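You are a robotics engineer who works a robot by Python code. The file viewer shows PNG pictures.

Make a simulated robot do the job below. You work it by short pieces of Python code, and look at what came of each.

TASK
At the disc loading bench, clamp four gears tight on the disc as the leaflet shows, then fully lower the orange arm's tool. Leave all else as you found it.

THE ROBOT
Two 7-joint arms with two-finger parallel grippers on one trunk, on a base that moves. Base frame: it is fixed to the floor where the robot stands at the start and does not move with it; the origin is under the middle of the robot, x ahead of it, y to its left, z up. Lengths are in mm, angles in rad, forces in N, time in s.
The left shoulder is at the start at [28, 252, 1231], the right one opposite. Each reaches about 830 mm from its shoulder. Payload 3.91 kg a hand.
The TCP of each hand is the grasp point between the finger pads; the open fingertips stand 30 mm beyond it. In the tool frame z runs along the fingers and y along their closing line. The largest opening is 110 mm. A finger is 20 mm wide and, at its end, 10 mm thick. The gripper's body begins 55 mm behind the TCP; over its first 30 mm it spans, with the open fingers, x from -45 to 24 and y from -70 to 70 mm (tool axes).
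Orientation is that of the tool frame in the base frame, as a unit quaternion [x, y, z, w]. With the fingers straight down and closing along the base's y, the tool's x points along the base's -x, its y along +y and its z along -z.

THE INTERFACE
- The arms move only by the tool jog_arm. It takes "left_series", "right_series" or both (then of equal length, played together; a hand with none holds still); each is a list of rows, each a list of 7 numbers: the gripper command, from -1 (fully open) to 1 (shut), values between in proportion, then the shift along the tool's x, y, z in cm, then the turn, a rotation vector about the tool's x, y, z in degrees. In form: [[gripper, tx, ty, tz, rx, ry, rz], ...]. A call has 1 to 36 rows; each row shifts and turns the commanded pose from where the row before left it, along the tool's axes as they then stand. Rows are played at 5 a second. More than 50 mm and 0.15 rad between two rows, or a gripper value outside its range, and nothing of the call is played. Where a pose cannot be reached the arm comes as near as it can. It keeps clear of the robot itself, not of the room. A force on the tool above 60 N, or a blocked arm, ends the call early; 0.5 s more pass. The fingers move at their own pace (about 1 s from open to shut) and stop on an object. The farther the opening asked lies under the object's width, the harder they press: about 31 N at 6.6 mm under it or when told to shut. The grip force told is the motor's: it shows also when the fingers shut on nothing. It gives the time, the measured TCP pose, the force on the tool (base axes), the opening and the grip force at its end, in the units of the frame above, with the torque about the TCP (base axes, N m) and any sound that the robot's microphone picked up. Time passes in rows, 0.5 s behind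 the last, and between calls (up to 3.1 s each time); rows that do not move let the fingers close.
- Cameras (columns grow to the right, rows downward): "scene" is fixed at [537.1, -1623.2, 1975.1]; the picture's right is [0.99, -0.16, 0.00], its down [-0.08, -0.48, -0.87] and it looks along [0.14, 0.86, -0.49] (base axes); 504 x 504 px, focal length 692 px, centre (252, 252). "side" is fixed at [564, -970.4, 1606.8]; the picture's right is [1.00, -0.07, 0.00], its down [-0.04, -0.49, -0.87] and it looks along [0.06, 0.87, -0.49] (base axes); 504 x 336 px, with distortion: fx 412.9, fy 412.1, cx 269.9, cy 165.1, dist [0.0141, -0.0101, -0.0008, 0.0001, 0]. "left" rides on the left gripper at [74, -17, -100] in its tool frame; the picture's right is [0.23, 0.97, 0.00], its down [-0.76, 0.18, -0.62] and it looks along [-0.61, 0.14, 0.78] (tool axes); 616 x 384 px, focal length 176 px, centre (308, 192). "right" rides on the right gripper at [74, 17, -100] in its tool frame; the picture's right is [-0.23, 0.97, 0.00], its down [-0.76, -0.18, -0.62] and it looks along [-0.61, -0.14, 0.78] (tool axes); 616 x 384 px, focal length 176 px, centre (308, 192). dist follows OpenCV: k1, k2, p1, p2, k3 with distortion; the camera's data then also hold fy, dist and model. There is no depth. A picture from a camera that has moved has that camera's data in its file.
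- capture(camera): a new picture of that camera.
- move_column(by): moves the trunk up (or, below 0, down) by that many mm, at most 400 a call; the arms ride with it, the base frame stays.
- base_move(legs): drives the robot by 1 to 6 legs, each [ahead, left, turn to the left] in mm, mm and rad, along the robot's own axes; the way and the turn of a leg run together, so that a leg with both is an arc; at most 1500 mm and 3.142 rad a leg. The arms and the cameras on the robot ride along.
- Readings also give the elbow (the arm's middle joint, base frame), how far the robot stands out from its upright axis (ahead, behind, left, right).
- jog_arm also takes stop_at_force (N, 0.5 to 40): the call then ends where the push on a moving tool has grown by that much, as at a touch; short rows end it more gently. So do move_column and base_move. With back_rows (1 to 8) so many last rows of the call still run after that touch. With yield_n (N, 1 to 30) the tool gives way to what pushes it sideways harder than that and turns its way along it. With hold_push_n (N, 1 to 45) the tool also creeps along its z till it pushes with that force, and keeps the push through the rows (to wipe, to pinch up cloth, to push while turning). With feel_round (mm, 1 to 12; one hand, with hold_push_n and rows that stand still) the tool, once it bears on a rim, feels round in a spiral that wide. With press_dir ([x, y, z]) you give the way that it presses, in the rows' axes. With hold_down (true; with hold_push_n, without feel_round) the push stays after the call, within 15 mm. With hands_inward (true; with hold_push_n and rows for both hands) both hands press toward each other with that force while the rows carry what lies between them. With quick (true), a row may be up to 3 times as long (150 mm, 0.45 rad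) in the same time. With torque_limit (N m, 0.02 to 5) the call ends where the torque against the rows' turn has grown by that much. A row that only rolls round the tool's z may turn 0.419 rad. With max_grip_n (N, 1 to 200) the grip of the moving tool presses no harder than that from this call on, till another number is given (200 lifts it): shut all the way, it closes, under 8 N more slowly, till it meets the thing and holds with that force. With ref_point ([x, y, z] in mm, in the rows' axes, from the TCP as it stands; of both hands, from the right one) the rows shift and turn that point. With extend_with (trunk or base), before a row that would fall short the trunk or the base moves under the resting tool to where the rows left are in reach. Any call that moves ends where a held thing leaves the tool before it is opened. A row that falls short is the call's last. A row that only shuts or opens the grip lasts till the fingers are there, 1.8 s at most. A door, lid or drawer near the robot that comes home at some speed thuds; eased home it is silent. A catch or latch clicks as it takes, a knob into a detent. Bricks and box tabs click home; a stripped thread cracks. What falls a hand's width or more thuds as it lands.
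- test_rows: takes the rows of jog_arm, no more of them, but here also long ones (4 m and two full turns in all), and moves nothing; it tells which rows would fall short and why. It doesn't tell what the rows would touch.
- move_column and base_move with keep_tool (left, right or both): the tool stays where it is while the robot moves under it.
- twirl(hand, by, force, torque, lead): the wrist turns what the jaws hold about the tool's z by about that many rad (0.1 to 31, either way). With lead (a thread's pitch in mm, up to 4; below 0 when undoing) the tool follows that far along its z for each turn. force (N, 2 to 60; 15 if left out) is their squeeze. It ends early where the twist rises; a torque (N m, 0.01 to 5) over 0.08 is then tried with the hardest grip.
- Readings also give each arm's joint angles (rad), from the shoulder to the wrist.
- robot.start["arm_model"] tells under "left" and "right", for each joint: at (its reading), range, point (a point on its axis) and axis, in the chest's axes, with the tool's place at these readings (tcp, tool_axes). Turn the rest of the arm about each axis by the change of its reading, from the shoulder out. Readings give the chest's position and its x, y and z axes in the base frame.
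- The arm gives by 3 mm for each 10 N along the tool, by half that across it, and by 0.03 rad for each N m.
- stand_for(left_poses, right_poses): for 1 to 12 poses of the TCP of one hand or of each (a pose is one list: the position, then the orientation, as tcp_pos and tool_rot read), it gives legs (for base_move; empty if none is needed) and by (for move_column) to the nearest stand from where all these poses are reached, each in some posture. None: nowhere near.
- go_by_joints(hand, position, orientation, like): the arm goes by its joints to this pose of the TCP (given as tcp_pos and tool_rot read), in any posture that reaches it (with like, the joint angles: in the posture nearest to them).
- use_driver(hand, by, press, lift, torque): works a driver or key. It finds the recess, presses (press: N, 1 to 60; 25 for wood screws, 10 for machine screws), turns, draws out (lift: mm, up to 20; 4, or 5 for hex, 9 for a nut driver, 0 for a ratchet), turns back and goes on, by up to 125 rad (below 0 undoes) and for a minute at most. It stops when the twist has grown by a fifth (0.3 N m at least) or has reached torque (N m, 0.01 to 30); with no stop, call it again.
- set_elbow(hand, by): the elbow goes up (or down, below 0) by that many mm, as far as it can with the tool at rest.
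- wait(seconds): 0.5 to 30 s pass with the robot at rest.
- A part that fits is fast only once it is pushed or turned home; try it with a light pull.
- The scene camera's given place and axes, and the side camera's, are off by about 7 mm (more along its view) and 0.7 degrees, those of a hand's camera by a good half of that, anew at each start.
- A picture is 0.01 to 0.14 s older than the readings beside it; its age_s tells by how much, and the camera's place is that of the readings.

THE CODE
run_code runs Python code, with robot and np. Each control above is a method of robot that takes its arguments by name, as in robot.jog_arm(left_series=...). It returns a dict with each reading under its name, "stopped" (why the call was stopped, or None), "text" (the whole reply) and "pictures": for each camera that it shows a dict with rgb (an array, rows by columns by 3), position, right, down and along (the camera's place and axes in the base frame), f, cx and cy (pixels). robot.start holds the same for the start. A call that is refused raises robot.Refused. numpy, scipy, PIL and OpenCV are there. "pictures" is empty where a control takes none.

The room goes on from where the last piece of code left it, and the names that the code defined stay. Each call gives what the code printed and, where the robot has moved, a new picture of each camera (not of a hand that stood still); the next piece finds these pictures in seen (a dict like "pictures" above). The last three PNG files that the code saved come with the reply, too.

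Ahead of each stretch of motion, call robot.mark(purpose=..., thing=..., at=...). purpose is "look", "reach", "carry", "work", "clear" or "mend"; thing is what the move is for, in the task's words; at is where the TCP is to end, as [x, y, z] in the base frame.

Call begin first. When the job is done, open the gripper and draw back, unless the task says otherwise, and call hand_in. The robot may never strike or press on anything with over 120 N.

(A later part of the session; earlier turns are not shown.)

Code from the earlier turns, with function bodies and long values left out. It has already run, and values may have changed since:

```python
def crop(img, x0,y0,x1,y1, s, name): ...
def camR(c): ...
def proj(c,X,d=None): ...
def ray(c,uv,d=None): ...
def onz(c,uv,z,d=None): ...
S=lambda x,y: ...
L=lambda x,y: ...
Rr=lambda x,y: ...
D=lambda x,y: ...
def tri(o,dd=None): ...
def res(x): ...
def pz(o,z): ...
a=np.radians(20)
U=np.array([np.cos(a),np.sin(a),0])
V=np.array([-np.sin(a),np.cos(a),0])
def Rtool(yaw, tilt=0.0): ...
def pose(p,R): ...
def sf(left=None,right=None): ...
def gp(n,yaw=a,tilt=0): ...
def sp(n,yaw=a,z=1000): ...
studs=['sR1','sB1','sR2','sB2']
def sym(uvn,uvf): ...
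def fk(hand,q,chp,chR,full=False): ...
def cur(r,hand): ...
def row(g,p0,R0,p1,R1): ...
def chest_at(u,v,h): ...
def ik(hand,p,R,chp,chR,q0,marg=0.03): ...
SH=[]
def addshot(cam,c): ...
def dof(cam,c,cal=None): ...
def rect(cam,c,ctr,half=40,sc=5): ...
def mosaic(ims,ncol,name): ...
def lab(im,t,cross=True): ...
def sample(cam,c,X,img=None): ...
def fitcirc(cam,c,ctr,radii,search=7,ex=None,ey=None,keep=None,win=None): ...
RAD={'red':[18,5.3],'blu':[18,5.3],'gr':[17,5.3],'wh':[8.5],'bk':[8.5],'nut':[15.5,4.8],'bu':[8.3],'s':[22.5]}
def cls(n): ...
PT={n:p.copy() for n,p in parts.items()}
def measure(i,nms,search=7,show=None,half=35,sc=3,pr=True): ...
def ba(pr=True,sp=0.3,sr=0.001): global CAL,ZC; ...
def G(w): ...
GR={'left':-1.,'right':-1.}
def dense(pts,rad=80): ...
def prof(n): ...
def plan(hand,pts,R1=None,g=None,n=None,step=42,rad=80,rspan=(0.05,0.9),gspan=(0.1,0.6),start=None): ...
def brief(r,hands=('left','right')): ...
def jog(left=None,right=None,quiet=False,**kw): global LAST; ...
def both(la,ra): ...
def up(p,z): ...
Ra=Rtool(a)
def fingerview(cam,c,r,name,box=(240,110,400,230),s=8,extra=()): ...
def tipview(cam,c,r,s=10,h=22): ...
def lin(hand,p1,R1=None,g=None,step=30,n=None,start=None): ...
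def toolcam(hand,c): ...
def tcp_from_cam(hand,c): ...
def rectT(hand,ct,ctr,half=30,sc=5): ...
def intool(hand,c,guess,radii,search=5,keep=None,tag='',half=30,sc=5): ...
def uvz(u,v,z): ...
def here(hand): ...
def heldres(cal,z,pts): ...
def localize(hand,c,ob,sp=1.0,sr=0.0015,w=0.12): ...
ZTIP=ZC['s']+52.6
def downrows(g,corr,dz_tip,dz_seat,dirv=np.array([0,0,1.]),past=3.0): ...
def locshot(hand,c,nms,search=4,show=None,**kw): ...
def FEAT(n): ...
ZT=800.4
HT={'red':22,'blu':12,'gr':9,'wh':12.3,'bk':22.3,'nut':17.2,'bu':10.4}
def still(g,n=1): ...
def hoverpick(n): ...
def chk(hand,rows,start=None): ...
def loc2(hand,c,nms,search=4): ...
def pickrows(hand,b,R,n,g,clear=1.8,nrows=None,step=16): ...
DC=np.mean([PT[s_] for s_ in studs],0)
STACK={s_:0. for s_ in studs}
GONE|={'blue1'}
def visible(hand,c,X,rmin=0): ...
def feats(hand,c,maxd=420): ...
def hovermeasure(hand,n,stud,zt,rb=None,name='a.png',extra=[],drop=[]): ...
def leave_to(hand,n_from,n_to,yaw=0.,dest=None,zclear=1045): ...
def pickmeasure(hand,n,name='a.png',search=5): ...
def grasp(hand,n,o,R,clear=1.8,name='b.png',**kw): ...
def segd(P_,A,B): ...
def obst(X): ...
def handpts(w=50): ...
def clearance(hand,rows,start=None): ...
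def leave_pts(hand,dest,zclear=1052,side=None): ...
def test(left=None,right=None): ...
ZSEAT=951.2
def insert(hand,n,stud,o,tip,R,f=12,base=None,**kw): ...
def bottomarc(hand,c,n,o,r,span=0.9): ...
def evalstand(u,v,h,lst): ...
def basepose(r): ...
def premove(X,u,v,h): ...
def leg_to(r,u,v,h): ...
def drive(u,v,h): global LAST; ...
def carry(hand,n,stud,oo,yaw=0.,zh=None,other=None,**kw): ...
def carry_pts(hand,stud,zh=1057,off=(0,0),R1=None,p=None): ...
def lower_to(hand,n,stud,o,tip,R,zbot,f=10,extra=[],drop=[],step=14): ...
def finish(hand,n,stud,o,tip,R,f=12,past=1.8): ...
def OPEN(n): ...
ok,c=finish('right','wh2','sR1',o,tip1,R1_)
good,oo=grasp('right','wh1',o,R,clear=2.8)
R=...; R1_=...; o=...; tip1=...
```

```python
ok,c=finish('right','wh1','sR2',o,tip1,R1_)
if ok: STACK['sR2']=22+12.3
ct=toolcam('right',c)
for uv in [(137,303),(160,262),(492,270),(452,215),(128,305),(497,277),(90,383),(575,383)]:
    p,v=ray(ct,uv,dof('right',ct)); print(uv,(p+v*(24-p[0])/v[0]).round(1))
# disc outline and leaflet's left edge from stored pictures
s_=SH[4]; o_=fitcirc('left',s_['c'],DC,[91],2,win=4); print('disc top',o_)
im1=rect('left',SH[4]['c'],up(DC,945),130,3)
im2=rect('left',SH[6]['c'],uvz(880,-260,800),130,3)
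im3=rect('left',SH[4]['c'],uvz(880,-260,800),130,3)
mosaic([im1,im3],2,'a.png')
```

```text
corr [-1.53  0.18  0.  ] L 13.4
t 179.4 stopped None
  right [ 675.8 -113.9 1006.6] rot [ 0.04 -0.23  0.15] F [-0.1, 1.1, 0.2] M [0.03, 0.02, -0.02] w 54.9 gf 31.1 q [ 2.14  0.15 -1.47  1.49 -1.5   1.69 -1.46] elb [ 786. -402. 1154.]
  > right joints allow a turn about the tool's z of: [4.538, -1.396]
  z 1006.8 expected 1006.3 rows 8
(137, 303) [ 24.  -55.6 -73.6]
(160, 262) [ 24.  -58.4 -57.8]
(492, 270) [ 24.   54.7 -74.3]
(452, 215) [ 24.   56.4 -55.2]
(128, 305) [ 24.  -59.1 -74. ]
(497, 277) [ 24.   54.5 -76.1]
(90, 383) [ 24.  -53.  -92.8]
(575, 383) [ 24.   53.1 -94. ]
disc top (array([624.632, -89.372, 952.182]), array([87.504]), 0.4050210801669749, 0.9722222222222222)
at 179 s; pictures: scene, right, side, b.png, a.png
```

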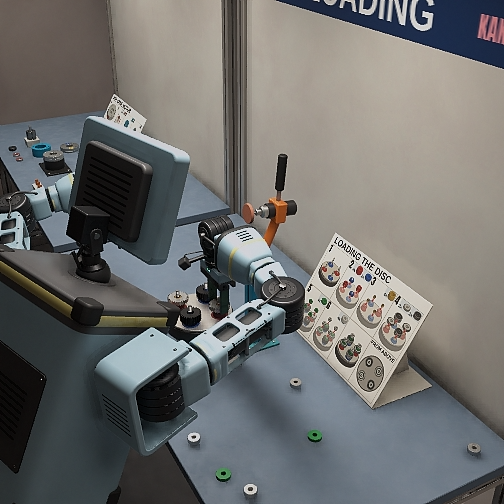

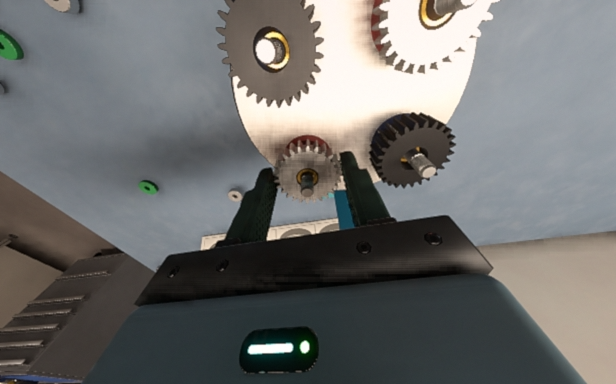

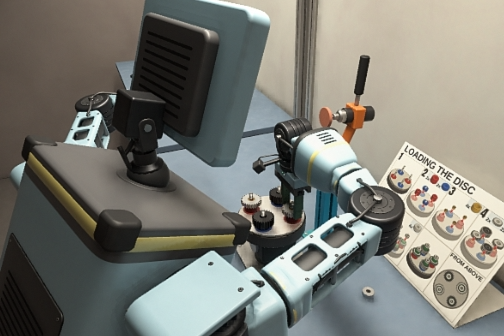

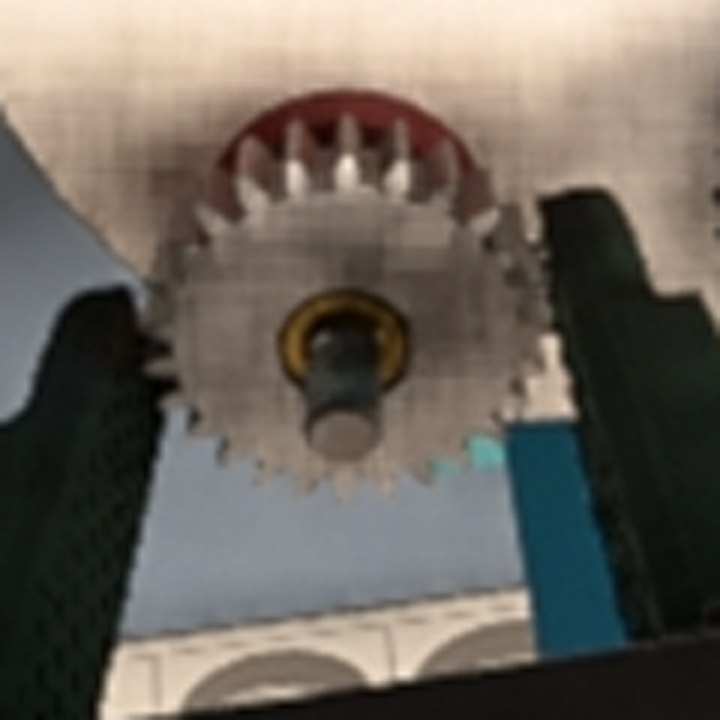

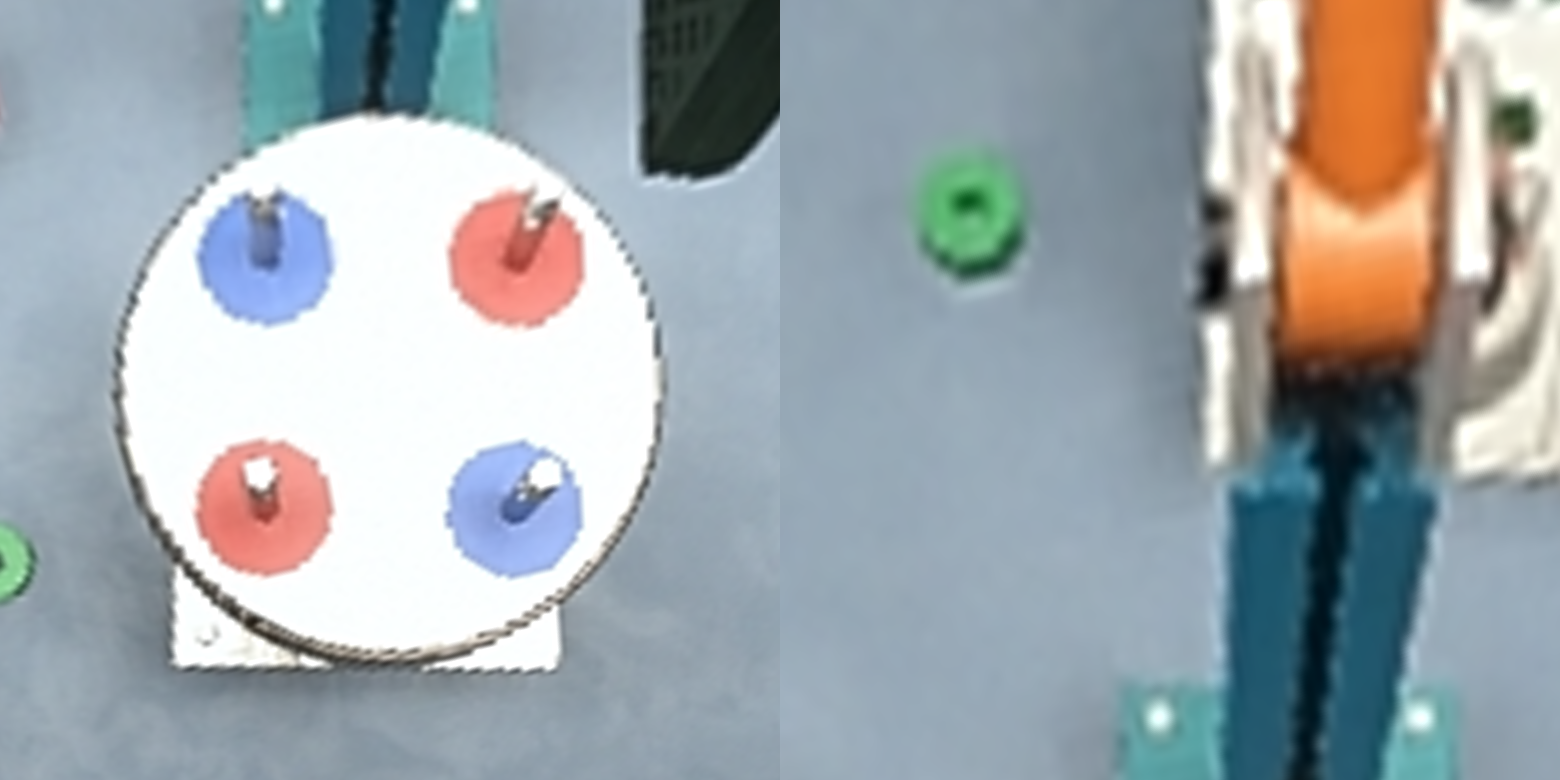

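```python
def handpts(w=50):
    pts=[[x,y,z] for x in(-45,-10,24) for y in(-60,-30,0,30,60) for z in(-55,-85,-105)]
    pts+=[[60*np.cos(t),60*np.sin(t),z] for t in np.linspace(0,6.28,16) for z in(-120,-150,-190,-230)]
    pts+=[[x,y,z] for x in(60,100) for y in(-45,0,45) for z in(-88,-125)]
    return np.array(pts,float)
_ob=obst
def obst(X):
    d=_ob(X); Q=np.c_[X@U,X@V,X[:,2]]
    r=np.hypot(Q[:,0]-556.5,Q[:,1]+298)-92; d['disc']=np.hypot(np.maximum(r,0),np.maximum(Q[:,2]-952,0))
    d['stacks']=np.min([np.hypot(np.maximum(np.linalg.norm((X-PT[s_])[:,:2],axis=1)-29,0),np.maximum(X[:,2]-1012,0)) for s_ in studs],0)
    return d
g=OPEN('wh1'); GR['right']=g
RLg=Rtool(a+0.2); tl=hoverpick('grC')+RLg@[0,7,0]
l,rr=both(dict(pts=[up(tl,945),tl],R1=RLg,g=G(60),rad=70),dict(pts=leave_pts('right',hoverpick('grB'),1045),R1=Ra,g=G(52),rad=45,rspan=(0.2,0.85),gspan=(0.3,0.7)))
l=still(GR['left'])+l; rr=still(g)+rr
chk('left',l); chk('right',rr)
if test(l,rr):
    robot.mark(purpose="reach",thing="green washers",at=up(PT['grB'],832).tolist())
    jog(l,rr)
    o,R=pickmeasure('right','grB'); oL,RL=pickmeasure('left','grC',name='b.png')
```

```text
left [[496, 53, 1011], [497, 46, 1008], [499, 30, 1002], [501, 11, 995], [503, -8, 988], [506, -28, 981], [508, -47, 974], [510, -66, 967], [513, -85, 958], [515, -101, 946], [516, -115, 931], [517, -123, 912], [518, -126, 892], [518, -127, 878], [518, -127, 871]]
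right [[596, -338, 1007], [596, -338, 1023], [598, -350, 1052], [605, -388, 1059], [612, -427, 1054], [620, -465, 1042], [626, -502, 1027], [633, -539, 1012], [640, -576, 996], [647, -612, 981], [653, -649, 965], [660, -684, 946], [663, -703, 912], [664, -705, 885], [664, -705, 871]]
  clearance {'post': 168, 'arm': 188, 'tool': 183, 'disc': 23, 'leaf': 316, 'stacks': 38}
  clearance {'post': 76, 'arm': 91, 'tool': 36, 'disc': 109, 'leaf': 183, 'stacks': 49}
test: every row is in reach
t 183.1 stopped None
  left [530.4  57.3 872.1] rot [ 0.11  0.02 11.58] F [0.6, 0.5, 0.7] M [0.02, 0.01, -0.05] w 59.6 gf 0.0 q [ 2.04  0.87 -1.72  1.88 -1.64  1.42 -2.25] elb [ 234.  130. 1109.]
  right [ 866.7 -436.1  868.4] rot [-0.15  0.21  0.15] F [0.5, -0.1, 0.0] M [0.02, 0.05, -0.02] w 52.8 gf 0.1 q [ 1.89  1.21 -1.57  2.02 -1.69  1.46 -1.99] elb [ 816. -738. 1099.]
  > left joints allow a turn about the tool's z of: [0.698, -5.236]
  > right joints allow a turn about the tool's z of: [4.887, -0.873]
['nutC', 'grB']
  loc right [ 866.61 -433.94  869.29] rot [-0.03  0.09  0.21] px [0.04 0.03]
  right  in tool [ 2.19 -0.52 59.9 ] r [17.1   5.84] res 0.2 0.95
  model [ 2.24 -0.5  59.9 ]
['grC']
  loc left [530.33  57.16 872.28] rot [ 0.19  0.07 11.32] px [0.01]
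  left  in tool [-0.14 -6.11 62.86] r [16.85  6.11] res 0.21 0.97
  model [-0.14 -6.15 62.86]
at 183 s; pictures: scene, right, left, side, a.png, b.png
```

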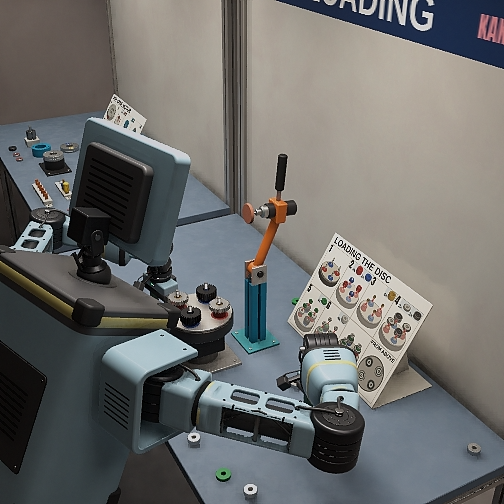

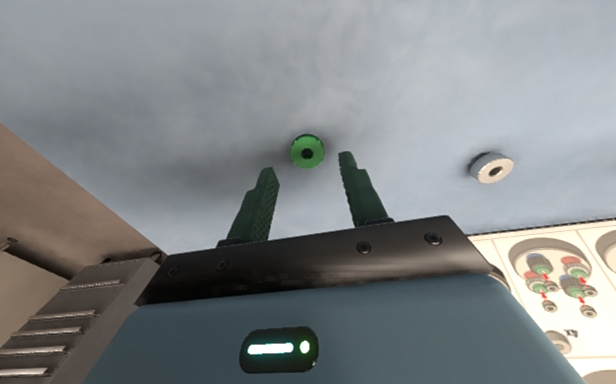

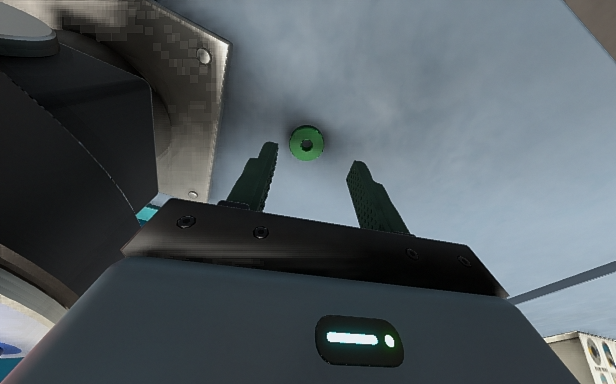

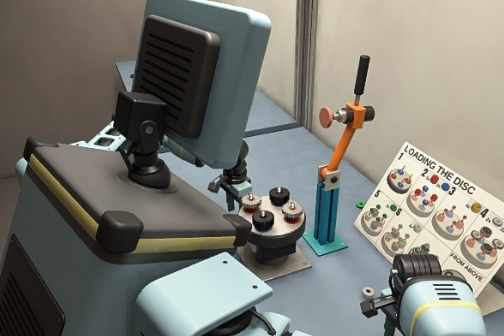

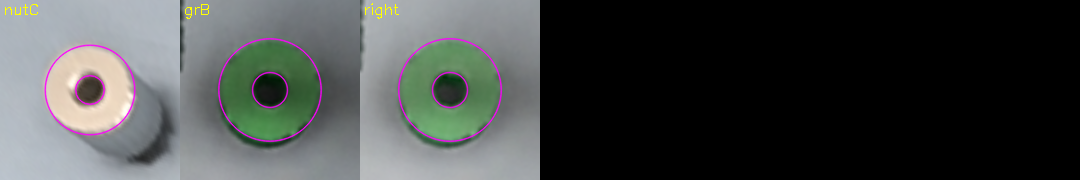

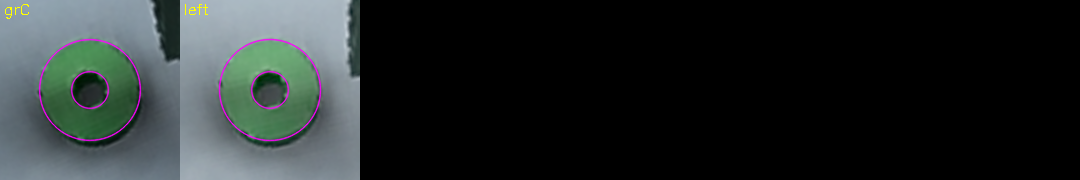

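```python
RAD['gr']=[16.8,5.9]
rr=pickrows('right',o,R,'grB',G(45),clear=2.6,nrows=4)+still(G(38))+still(1,2)
l=pickrows('left',oL+[0,4,0],RL,'grC',G(52),clear=2.3,nrows=4)+still(G(44))+still(1,2)
robot.mark(purpose="reach",thing="green washers",at=up(PT['grB'],832).tolist())
r=jog(l,rr); GONE|={'grB','grC'}
OO={}
ims=[]
for h,cl_ in (('right',2.6),('left',2.3)):
    c=robot.capture(camera=h)['pictures'][h]; zs=[here(h)[2]+(1.1 if h=='right' else 0.3),tcp_from_cam(h,c)[0][2],ZT+30+cl_]; print(h,np.round(zs,1))
    OO[h],im=intool(h,c,[0,0,np.mean(zs)-ZT-9],RAD['gr']); ims.append(im)
mosaic(ims,2,'a.png')
```

```text
t 185.4 stopped None
  left [530.5  56.4 830.7] rot [ 0.23  0.04 11.58] F [0.1, 0.2, -0.2] M [0.0, 0.0, 0.01] w 32.6 gf 31.4 q [ 1.96  0.85 -1.74  1.85 -1.71  1.35 -2.25] elb [ 237.  130. 1090.]
  right [ 863.5 -438.4  833.1] rot [-0.15  0.21  0.15] F [0.3, 0.3, -0.5] M [-0.02, 0.01, -0.02] w 32.2 gf 30.4 q [ 1.82  1.2  -1.59  2.01 -1.76  1.38 -1.99] elb [ 815. -738. 1086.]
  > left joints allow a turn about the tool's z of: [0.698, -5.236]
  > right joints allow a turn about the tool's z of: [4.887, -1.047]
right [834.2 833.5 833. ]
  right  in tool [-1.46 -0.26 24.18] r [16.26  5.94] res 0.12 0.84
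left [831.  832.9 832.7]
  left  in tool [ 0.45  0.64 22.79] r [16.39  5.94] res 0.21 0.94
at 185 s; pictures: scene, right, left, side, a.png
```

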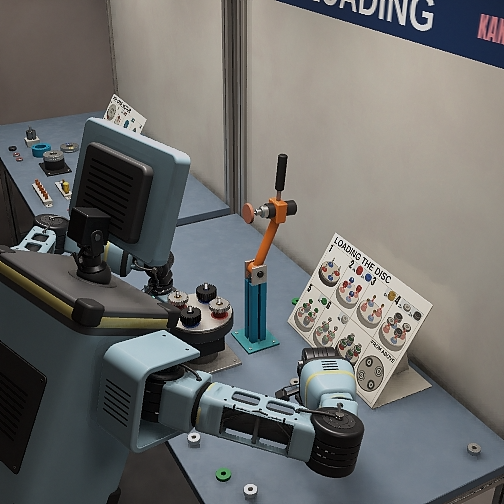

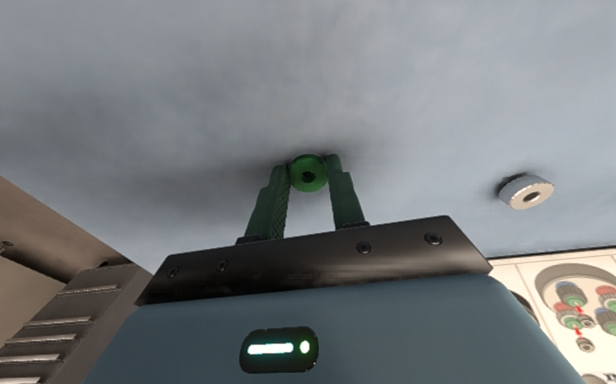

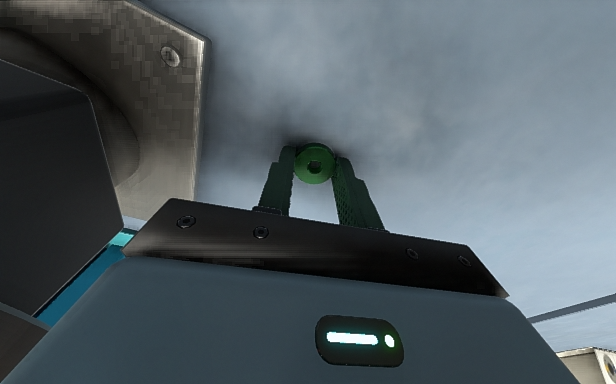

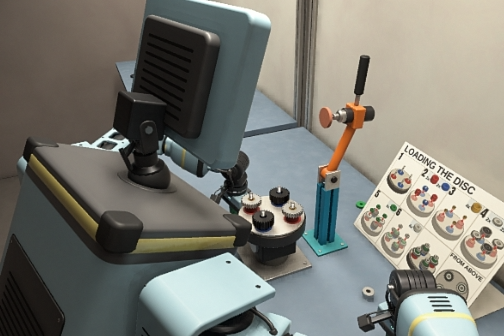

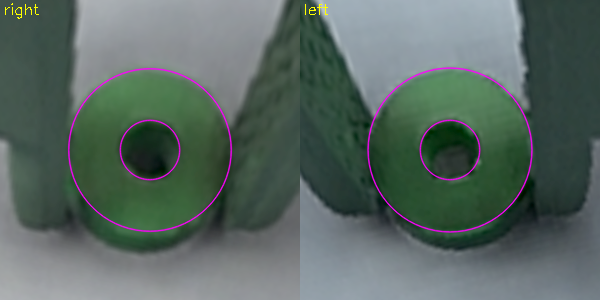

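```python
RLs=Rtool(a+0.1)
tl=up(PT['sB2'],ZTIP+OO['left'][2]+9+17)-RLs@np.r_[OO['left'][:2],0]
pl,pr=here('left'),here('right')
l,rr=both(dict(pts=[up(pl,1068),tl],R1=RLs,rad=60,rspan=(0.5,0.95),step=36),dict(pts=[up(pr,950),uvz(610,-550,1062)],R1=Ra,rad=90))
chk('left',l); chk('right',rr)
if test(l,rr):
    robot.mark(purpose="carry",thing="green washer",at=up(PT['sB2'],1017).tolist())
    jog(l,rr)
    o,tip,R,c=hovermeasure('left','grC','sB2',OO['left'][2])
```

```text
left [[518, -128, 845], [518, -128, 874], [518, -128, 909], [518, -128, 945], [518, -128, 981], [518, -129, 1017], [525, -140, 1050], [542, -167, 1063], [561, -197, 1060], [579, -228, 1057], [592, -248, 1055], [598, -258, 1054]]
right [[661, -707, 845], [661, -707, 869], [660, -704, 898], [658, -696, 927], [653, -683, 953], [648, -665, 976], [641, -643, 995], [633, -620, 1012], [625, -597, 1029], [618, -573, 1045], [613, -558, 1056], [610, -550, 1062]]
  clearance {'post': 100, 'arm': 95, 'tool': 35, 'disc': 21, 'leaf': 305, 'stacks': 36}
  clearance {'post': 200, 'arm': 202, 'tool': 173, 'disc': 193, 'leaf': 172, 'stacks': 161}
test: every row is in reach
t 188.3 stopped None
  left [ 650.2  -38.9 1056.1] rot [0.11 0.02 5.88] F [-1.3, -0.2, 0.2] M [0.04, 0.01, 0.0] w 32.6 gf 31.2 q [ 2.31  0.42 -1.54  1.57 -1.35  1.7  -2.21] elb [ 369.   76. 1201.]
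  right [ 759.3 -307.9 1061. ] rot [-0.15  0.21  0.15] F [0.6, 0.3, 0.3] M [-0.01, 0.01, 0.02] w 32.2 gf 30.5 q [ 2.23  0.76 -1.37  2.   -1.32  1.81 -1.53] elb [ 846. -596. 1172.]
  > left joints allow a turn about the tool's z of: [0.698, -5.585]
  > right joints allow a turn about the tool's z of: [4.712, -1.396]
['nutC', 'tR1', 'tR2']
  loc left [ 650.81  -39.83 1056.93] rot [0.05 0.03 5.92] px [0.07 0.06 0.19]
  left  in tool [ 0.75  0.51 22.79] r [16.61  6.29] res 0.18 0.9
  tip in tool [-0.06  2.55 52.15]
at 188 s; pictures: scene, right, left, side, a.png
```

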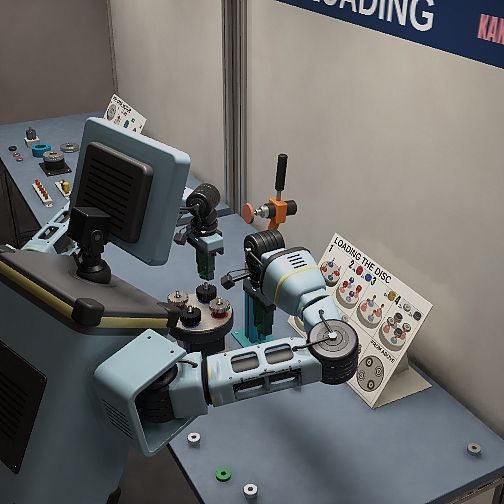

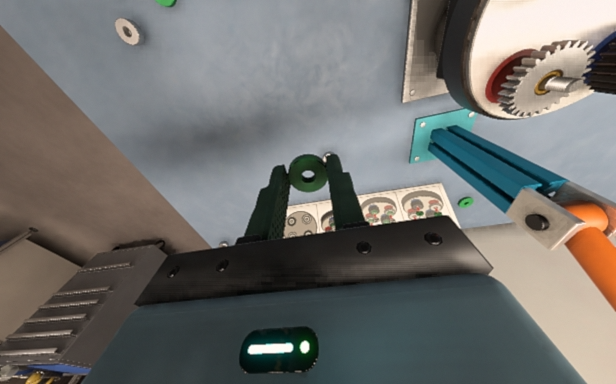

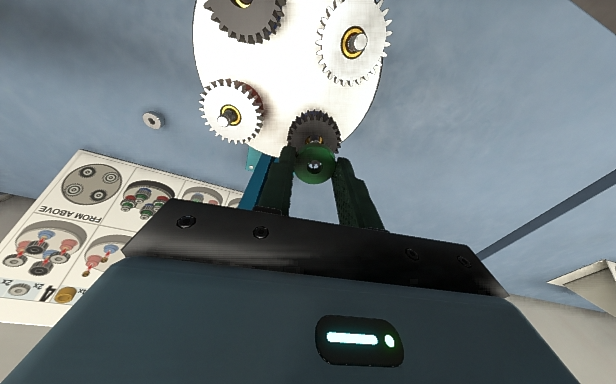

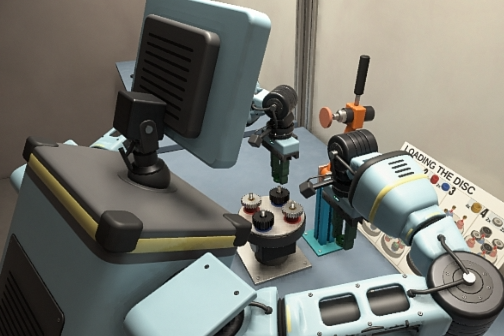

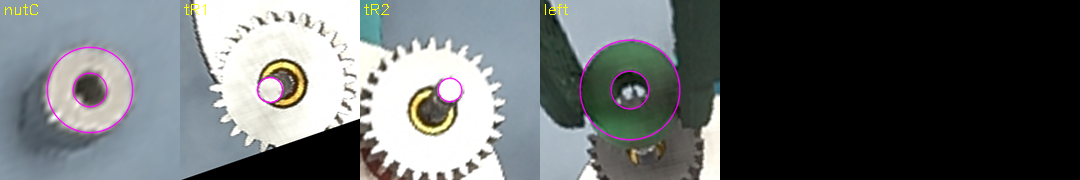

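```python
o[:2]=(o[:2]+OO['left'][:2])/2
o1,tip1,R1_,c=lower_to('left','grC','sB2',o,tip,R,ZTIP+3.5)
if np.linalg.norm(tip1[:2]-o[:2])<2.5:
    ok,c=finish('left','grC','sB2',o,tip1,R1_)
```

```text
t 189.4 stopped None
  left [ 650.3  -37.2 1038.9] rot [0.11 0.02 5.88] F [0.8, -0.2, -0.2] M [0.01, 0.03, 0.01] w 32.6 gf 30.8 q [ 2.28  0.43 -1.56  1.58 -1.37  1.67 -2.21] elb [ 368.   79. 1190.]
  > left joints allow a turn about the tool's z of: [0.698, -5.585]
['nutC', 'tR1', 'tR2']
  loc left [ 650.3   -36.44 1038.64] rot [0.06 0.01 5.92] px [0.02 0.03 0.05]
  left  in tool [ 0.37  0.41 22.79] r [16.24  6.03] res 0.11 0.93
  tip in tool [ 0.98 -0.71 33.86]
  corr [ 0.38 -1.29  0.  ] L 21.4
t 191.6 stopped None
  left [ 650.2  -37.5 1015.1] rot [ 0.15 -0.21  5.29] F [-0.2, -0.5, 2.1] M [0.06, 0.0, 0.01] w 32.6 gf 30.6 q [ 2.24  0.44 -1.57  1.6  -1.4   1.64 -2.21] elb [ 365.   79. 1180.]
  > left joints allow a turn about the tool's z of: [0.698, -5.585]
  z 1015.5 expected 1017.3 rows 10
at 192 s; pictures: scene, left, side, a.png, b.png
```

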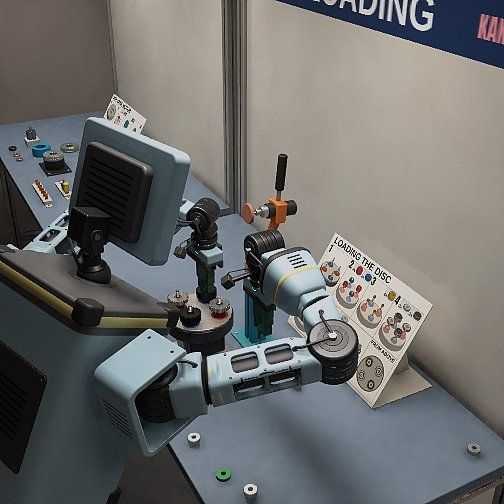

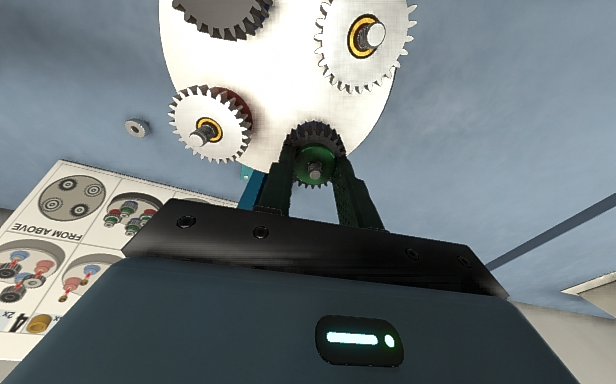

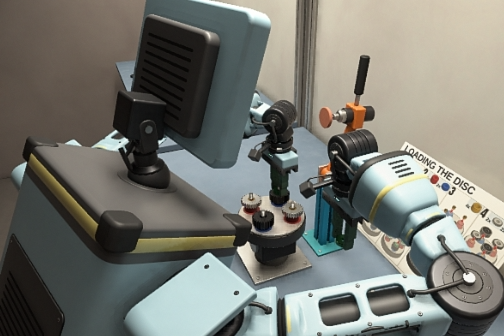

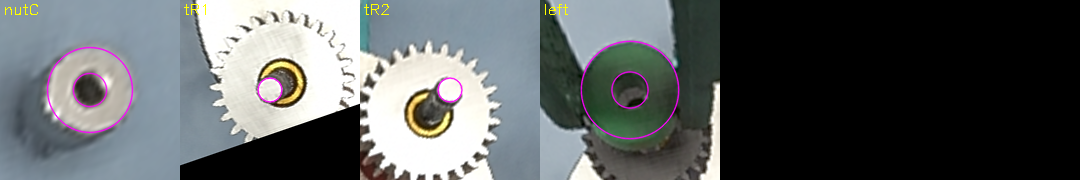

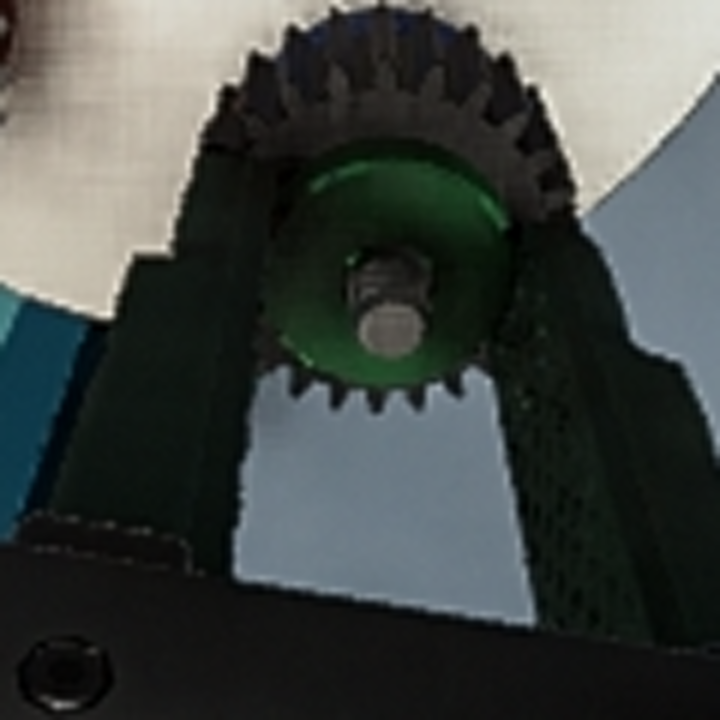

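```python
STACK['sB2']=42.6; HT['gr']=8.6
F2=(164,-381,a-0.4)
evalstand(*F2,[('left','grD',0.15,832),('right','grA',-0.3,832),('right','grA',-0.3,950)])
dl,dth=premove(uvz(915,-125,900),*F2); print(dl@U,dl@V,dth)
g=G(48); GR['left']=g; pl=here('left')
tr=up(PT['sR2'],ZTIP+OO['right'][2]+9+17)-Ra@np.r_[OO['right'][:2],0]
l=still(g)+plan('left',[up(pl,1062),uvz(590,-130,1055),up(dl,940),dl],R1=Rtool(a+0.15-dth),g=G(56),rad=45,rspan=(0.25,0.9))
rr=still(1,4); rr+=plan('right',[tr+[0,0,4]+uvz(0,-60,0),tr],R1=Ra,n=len(l)-4)
l+=still(l[-1][0],len(rr)-len(l))
chk('left',l); chk('right',rr)
if test(l,rr):
    robot.mark(purpose="carry",thing="green washer",at=up(PT['sR2'],1017).tolist())
    jog(l,rr)
    o,tip,R,c=hovermeasure('right','grB','sR2',OO['right'][2])
    o[:2]=(o[:2]+OO['right'][:2])/2
    if np.linalg.norm(tip[:2]-o[:2])<7:
        o1,tip1,R1_,c=lower_to('right','grB','sR2',o,tip,R,ZTIP+4.5)
```

```text
left grD 832 0.0 [ 1.9   0.73 -1.59  0.78 -1.56  1.39 -2.55] elb 645 -92 1077 d 615
right grA 832 0.0 [ 1.88  0.91 -1.73  2.3  -1.86  1.42 -1.83] elb 238 -951 1075 d 318
right grA 950 0.0 [ 2.11  0.93 -1.55  2.35 -1.51  1.59 -1.82] elb 236 -955 1132 d 303
526.2159379338099 178.4370562485529 -0.7289341496011341
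left [[598, -258, 1015], [598, -257, 1031], [597, -241, 1056], [595, -201, 1059], [592, -162, 1056], [587, -123, 1050], [581, -85, 1038], [573, -49, 1025], [566, -12, 1011], [558, 24, 997], [551, 61, 984], [543, 98, 970], [535, 134, 957], [528, 168, 937], [526, 178, 913], [526, 178, 900]]
right [[608, -549, 1061], [608, -549, 1061], [608, -549, 1061], [608, -549, 1061], [608, -541, 1061], [606, -524, 1061], [604, -504, 1060], [603, -483, 1060], [601, -463, 1060], [600, -442, 1059], [598, -421, 1059], [597, -401, 1058], [596, -380, 1057], [596, -360, 1056], [596, -346, 1055], [596, -339, 1055]]
  clearance {'post': 75, 'arm': 86, 'tool': 36, 'disc': 117, 'leaf': 306, 'stacks': 57}
  clearance {'post': 106, 'arm': 102, 'tool': 36, 'disc': 157, 'leaf': 323, 'stacks': 97}
test: every row is in reach
t 195.5 stopped None
  left [428.  345.9 899. ] rot [-0.27  0.19 50.62] F [-0.7, -0.1, -0.4] M [0.01, 0.01, 0.02] w 56.5 gf 0.0 q [ 2.03  0.94 -1.64  0.94 -1.53  1.49 -2.59] elb [ 213.  131. 1116.]
  right [ 678.  -114.5 1055.7] rot [ 0.46 -0.62 -0.08] F [0.4, 0.4, 0.5] M [-0.02, 0.0, 0.0] w 32.1 gf 30.9 q [ 2.25  0.14 -1.45  1.45 -1.42  1.74 -1.47] elb [ 780. -402. 1192.]
  > left joints allow a turn about the tool's z of: [0.349, -5.585]
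  > right joints allow a turn about the tool's z of: [4.887, -1.396]
['grA', 'tR1', 'tB1', 'tB2']
  skip tR1
  loc right [ 678.67 -114.03 1055.99] rot [ 0.31 -0.7  -0.15] px [0.05 0.04 0.05]
  right  in tool [-1.36 -0.11 24.18] r [16.15  6.05] res 0.11 0.86
  tip in tool [ 2.27 -0.03 51.18]
t 196.6 stopped None
  right [ 674.1 -116.8 1041.1] rot [ 0.46 -0.62 -0.08] F [1.0, 0.4, 0.0] M [0.06, 0.01, 0.0] w 32.1 gf 30.7 q [ 2.22  0.14 -1.46  1.48 -1.43  1.72 -1.45] elb [ 779. -401. 1182.]
  > right joints allow a turn about the tool's z of: [4.538, -1.571]
['grA', 'tR1', 'tB1', 'tB2']
  loc right [ 674.54 -115.97 1042.32] rot [ 0.3  -0.72 -0.17] px [0.06 0.08 0.05 0.12]
  right  in tool [-1.42 -0.14 24.18] r [16.14  6.04] res 0.12 0.79
  tip in tool [-2.44  0.41 37.58]
at 197 s; pictures: scene, right, left, side, a.png
```

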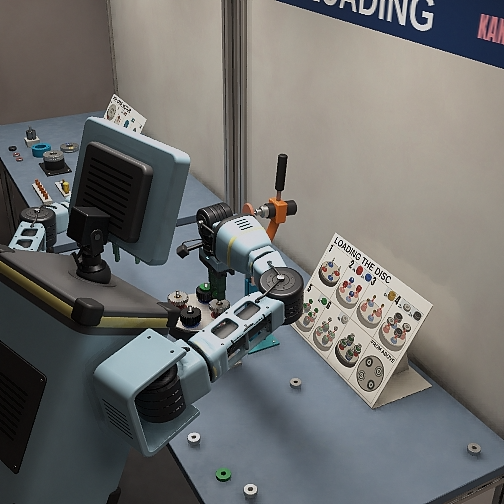

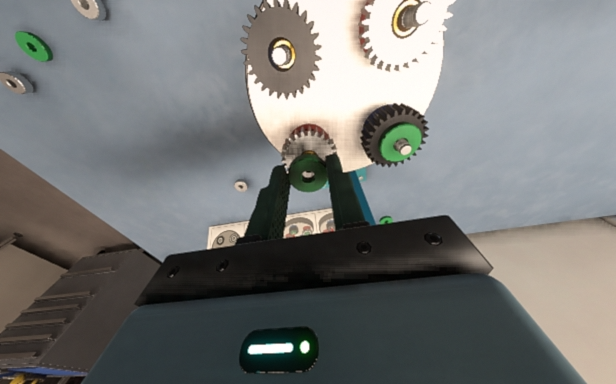

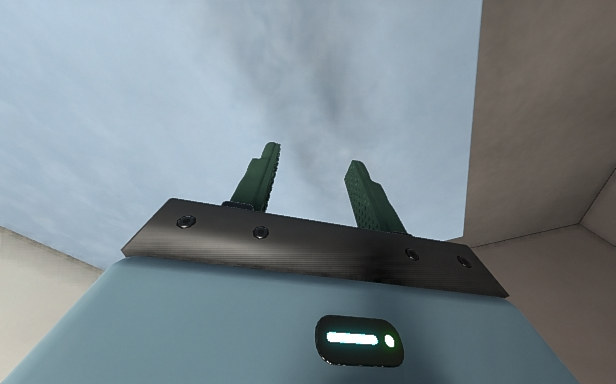

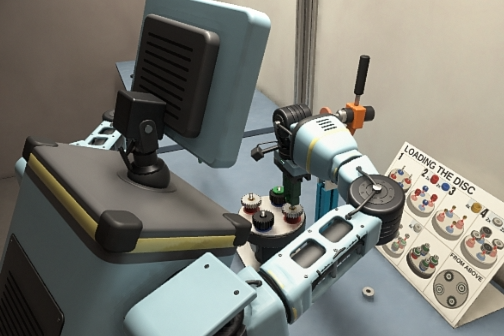

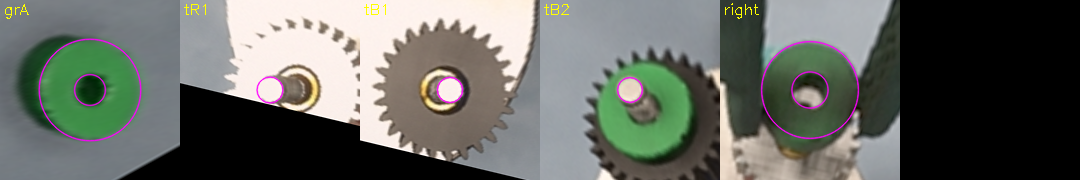

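```python
ok,c=finish('right','grB','sR2',o,tip1,R1_)
if ok:
    STACK['sR2']=42.6
    dest,dth=premove(up(PT['grA'],880),*F2); print(dest@U,dest@V,dth)
    if leave_to('right','grB','grA',-0.4-dth,dest=dest):
        robot.mark(purpose="reach",thing="green washers",at=up(PT['grD'],832).tolist())
        drive(*F2)
```

```text
corr [-1.1  0.6  0. ] L 24.1
t 199.0 stopped None
  right [ 675.7 -116.  1017.9] rot [ 0.46 -0.62 -0.08] F [0.4, 0.6, 5.0] M [-0.04, 0.0, 0.02] w 32.2 gf 30.8 q [ 2.19  0.15 -1.48  1.5  -1.46  1.69 -1.45] elb [ 784. -402. 1167.]
  > right joints allow a turn about the tool's z of: [4.538, -1.571]
  z 1018.5 expected 1018.3 rows 11
547.4627296296308 -585.6912415411938 -0.7289341496011341
right [[595, -340, 1018], [595, -340, 1034], [592, -359, 1057], [584, -398, 1059], [576, -437, 1052], [570, -471, 1033], [564, -501, 1007], [558, -530, 980], [553, -559, 953], [548, -581, 920], [547, -586, 893], [547, -586, 880]]
  clearance {'post': 83, 'arm': 95, 'tool': 40, 'disc': 111, 'leaf': 274, 'stacks': 60}
test: every row is in reach
t 202.5 stopped None
  right [ 713.1 -363.8  878.2] rot [-0.23 -0.04 18.79] F [0.1, 0.0, 0.0] M [0.03, 0.01, -0.01] w 52.1 gf 0.0 q [ 1.9   0.91 -1.59  2.33 -1.74  1.53 -1.71] elb [ 844. -641. 1086.]
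  > right joints allow a turn about the tool's z of: [4.712, -1.222]
t 205.0 stopped None
  left [907.3 189.3 900.1] rot [-0.27  0.19  8.35] F [0.6, 0.0, -0.3] M [0.0, 0.0, 0.01] w 56.5 gf 0.0 q [ 2.03  0.94 -1.64  0.94 -1.53  1.49 -2.59] elb [ 602.  180. 1114.]
  right [ 639.2 -524.8  877.8] rot [ -0.11  -0.02 -23.44] F [0.9, 0.4, 0.2] M [0.0, 0.01, 0.03] w 52.1 gf 0.0 q [ 1.9   0.91 -1.59  2.33 -1.74  1.54 -1.71] elb [ 550. -819. 1083.]
  base 163 -390 -0.409
at 205 s; pictures: scene, right, left, side, b.png
```

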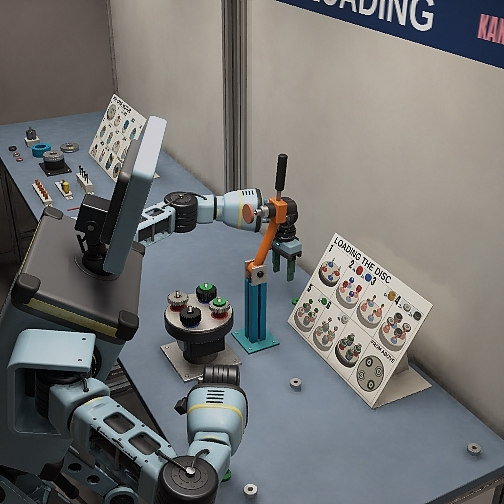

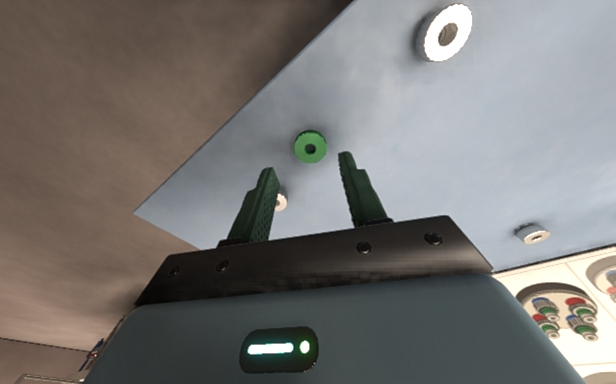

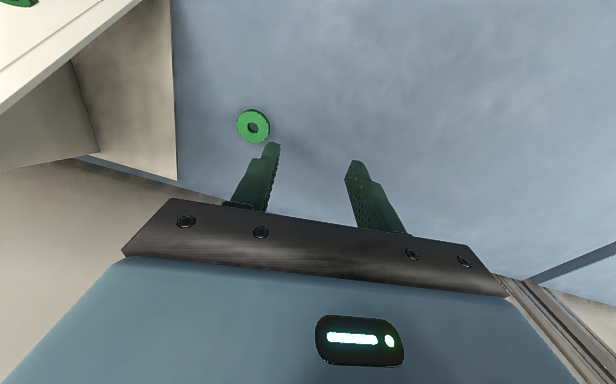

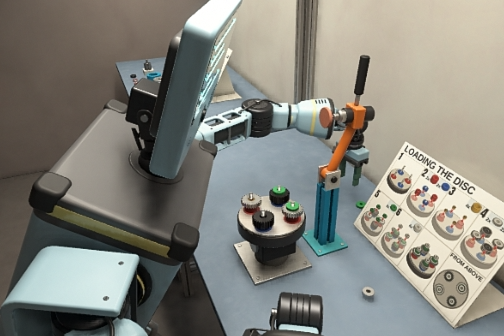

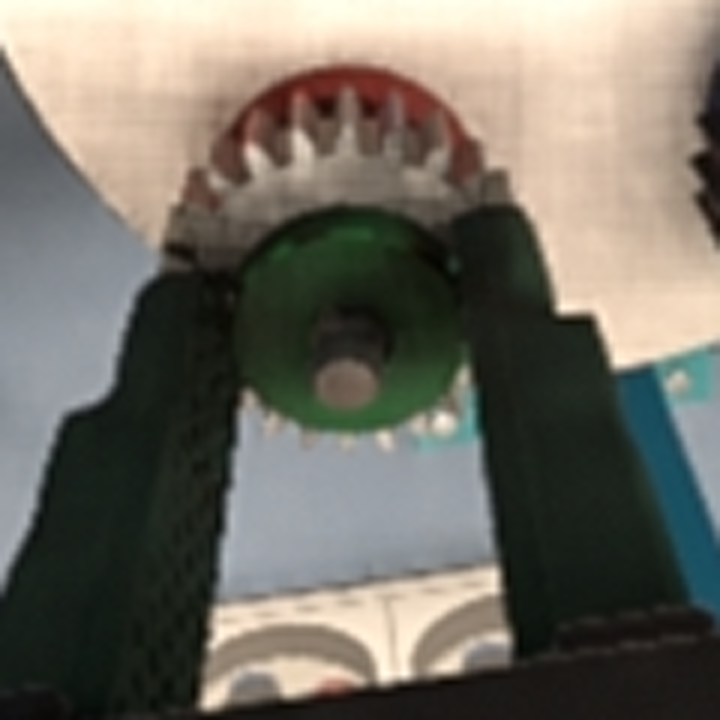

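```python
o,R=pickmeasure('right','grA'); 
cL=seen['left']; oW=fitcirc('left',cL,PT['grD'],RAD['gr'],8); print('grD',oW,oW[0]@U,oW[0]@V)
for uv in [(171.5,5),(177,178)]:
    X=onz(cL,uv,802,dof('left',cL)); print(X@U,X@V)
pL,RL=tcp_from_cam('left',cL); pL=(pL+here('left'))/2
RLg=Rtool(a+0.12); tl=up(oW[0],ZT+30+2.6)+7*V
pl=here('left'); tl=tl+(pl-pL)
l=plan('left',[up(tl,872),tl],R1=RLg,g=G(56),rad=25,step=22,rspan=(0.0,0.6))
rr=pickrows('right',o,R,'grA',G(45),clear=2.6,nrows=len(l))
chk('left',l); print(test(l,rr))
```

```text
['nutA', 'grA']
  loc right [ 640.76 -524.53  878.24] rot [ -0.18  -0.06 -23.46] px [0.03 0.08]
  right  in tool [ 1.93  2.58 69.23] r [16.55  5.72] res 0.16 0.99
  model [ 2.05  2.66 69.23]
grD (array([942.83 , 137.243, 809.447]), array([16.812,  5.685]), 0.24046226797977566, 0.9861111111111112) 932.9099240917799 -193.50013464583546
864.8294828819683 -271.0021476384438
1039.0735972021573 -276.72282271820706
left [[919, -139, 897], [923, -152, 890], [927, -168, 882], [931, -181, 869], [932, -187, 852], [932, -187, 839], [932, -187, 833]]
  clearance {'post': 79, 'arm': 100, 'tool': 114, 'disc': 194, 'leaf': 20, 'stacks': 207}
  clearance {'post': 413, 'arm': 435, 'tool': 427, 'disc': 279, 'leaf': 372, 'stacks': 290}
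test: every row is in reach
True
at 205 s; pictures: scene, side, a.png
```

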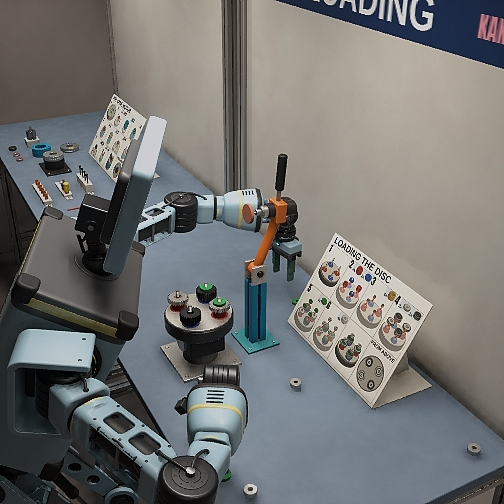

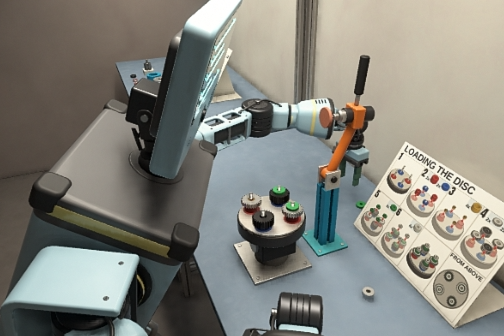

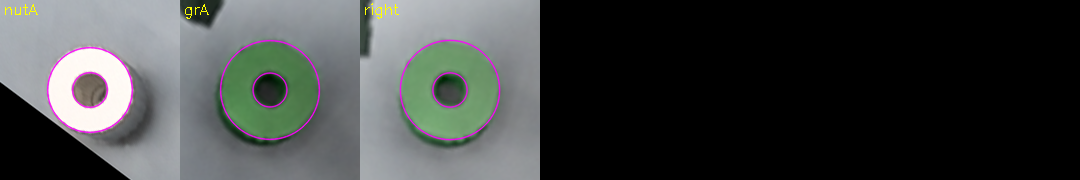

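```python
l=plan('left',[up(tl,872),tl],R1=RLg,g=G(60),rad=25,step=22,rspan=(0.0,0.6))
robot.mark(purpose="reach",thing="green washers",at=tl.tolist())
r=jog(l+still(G(50))+still(1,2),rr+still(G(38))+still(1,2)); GONE|={'grA','grD'}
ims=[]
for h,cl_ in (('right',2.6),('left',2.6)):
    c=robot.capture(camera=h)['pictures'][h]; zs=[here(h)[2]+(1.1 if h=='right' else 0.3),tcp_from_cam(h,c)[0][2],ZT+30+cl_]; print(h,np.round(zs,1))
    OO[h],im=intool(h,c,[0,0,np.mean(zs)-809.4],RAD['gr']); ims.append(im)
mosaic(ims,2,'a.png')
```

```text
t 207.8 stopped None
  left [940.7 142.6 832.7] rot [ 0.13 -0.09  6.82] F [-0.3, 0.5, -0.5] M [0.01, 0.03, 0.01] w 32.3 gf 30.0 q [ 1.91  0.75 -1.63  0.76 -1.53  1.38 -2.61] elb [ 637.  133. 1081.]
  right [ 637.2 -522.3  832.8] rot [ -0.11  -0.02 -23.44] F [0.1, 0.0, 0.3] M [-0.04, -0.01, 0.0] w 32.9 gf 30.9 q [ 1.81  0.89 -1.65  2.3  -1.87  1.48 -1.71] elb [ 549. -815. 1060.]
  > left joints allow a turn about the tool's z of: [0.349, -5.585]
  > right joints allow a turn about the tool's z of: [4.887, -1.222]
right [833.9 833.8 833. ]
  right  in tool [-0.09 -0.37 24.16] r [16.39  5.8 ] res 0.11 0.96
left [833.  832.9 833. ]
  left  in tool [ 2.5   0.68 23.55] r [16.7   5.72] res 0.28 0.97
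at 208 s; pictures: scene, right, left, side, a.png
```

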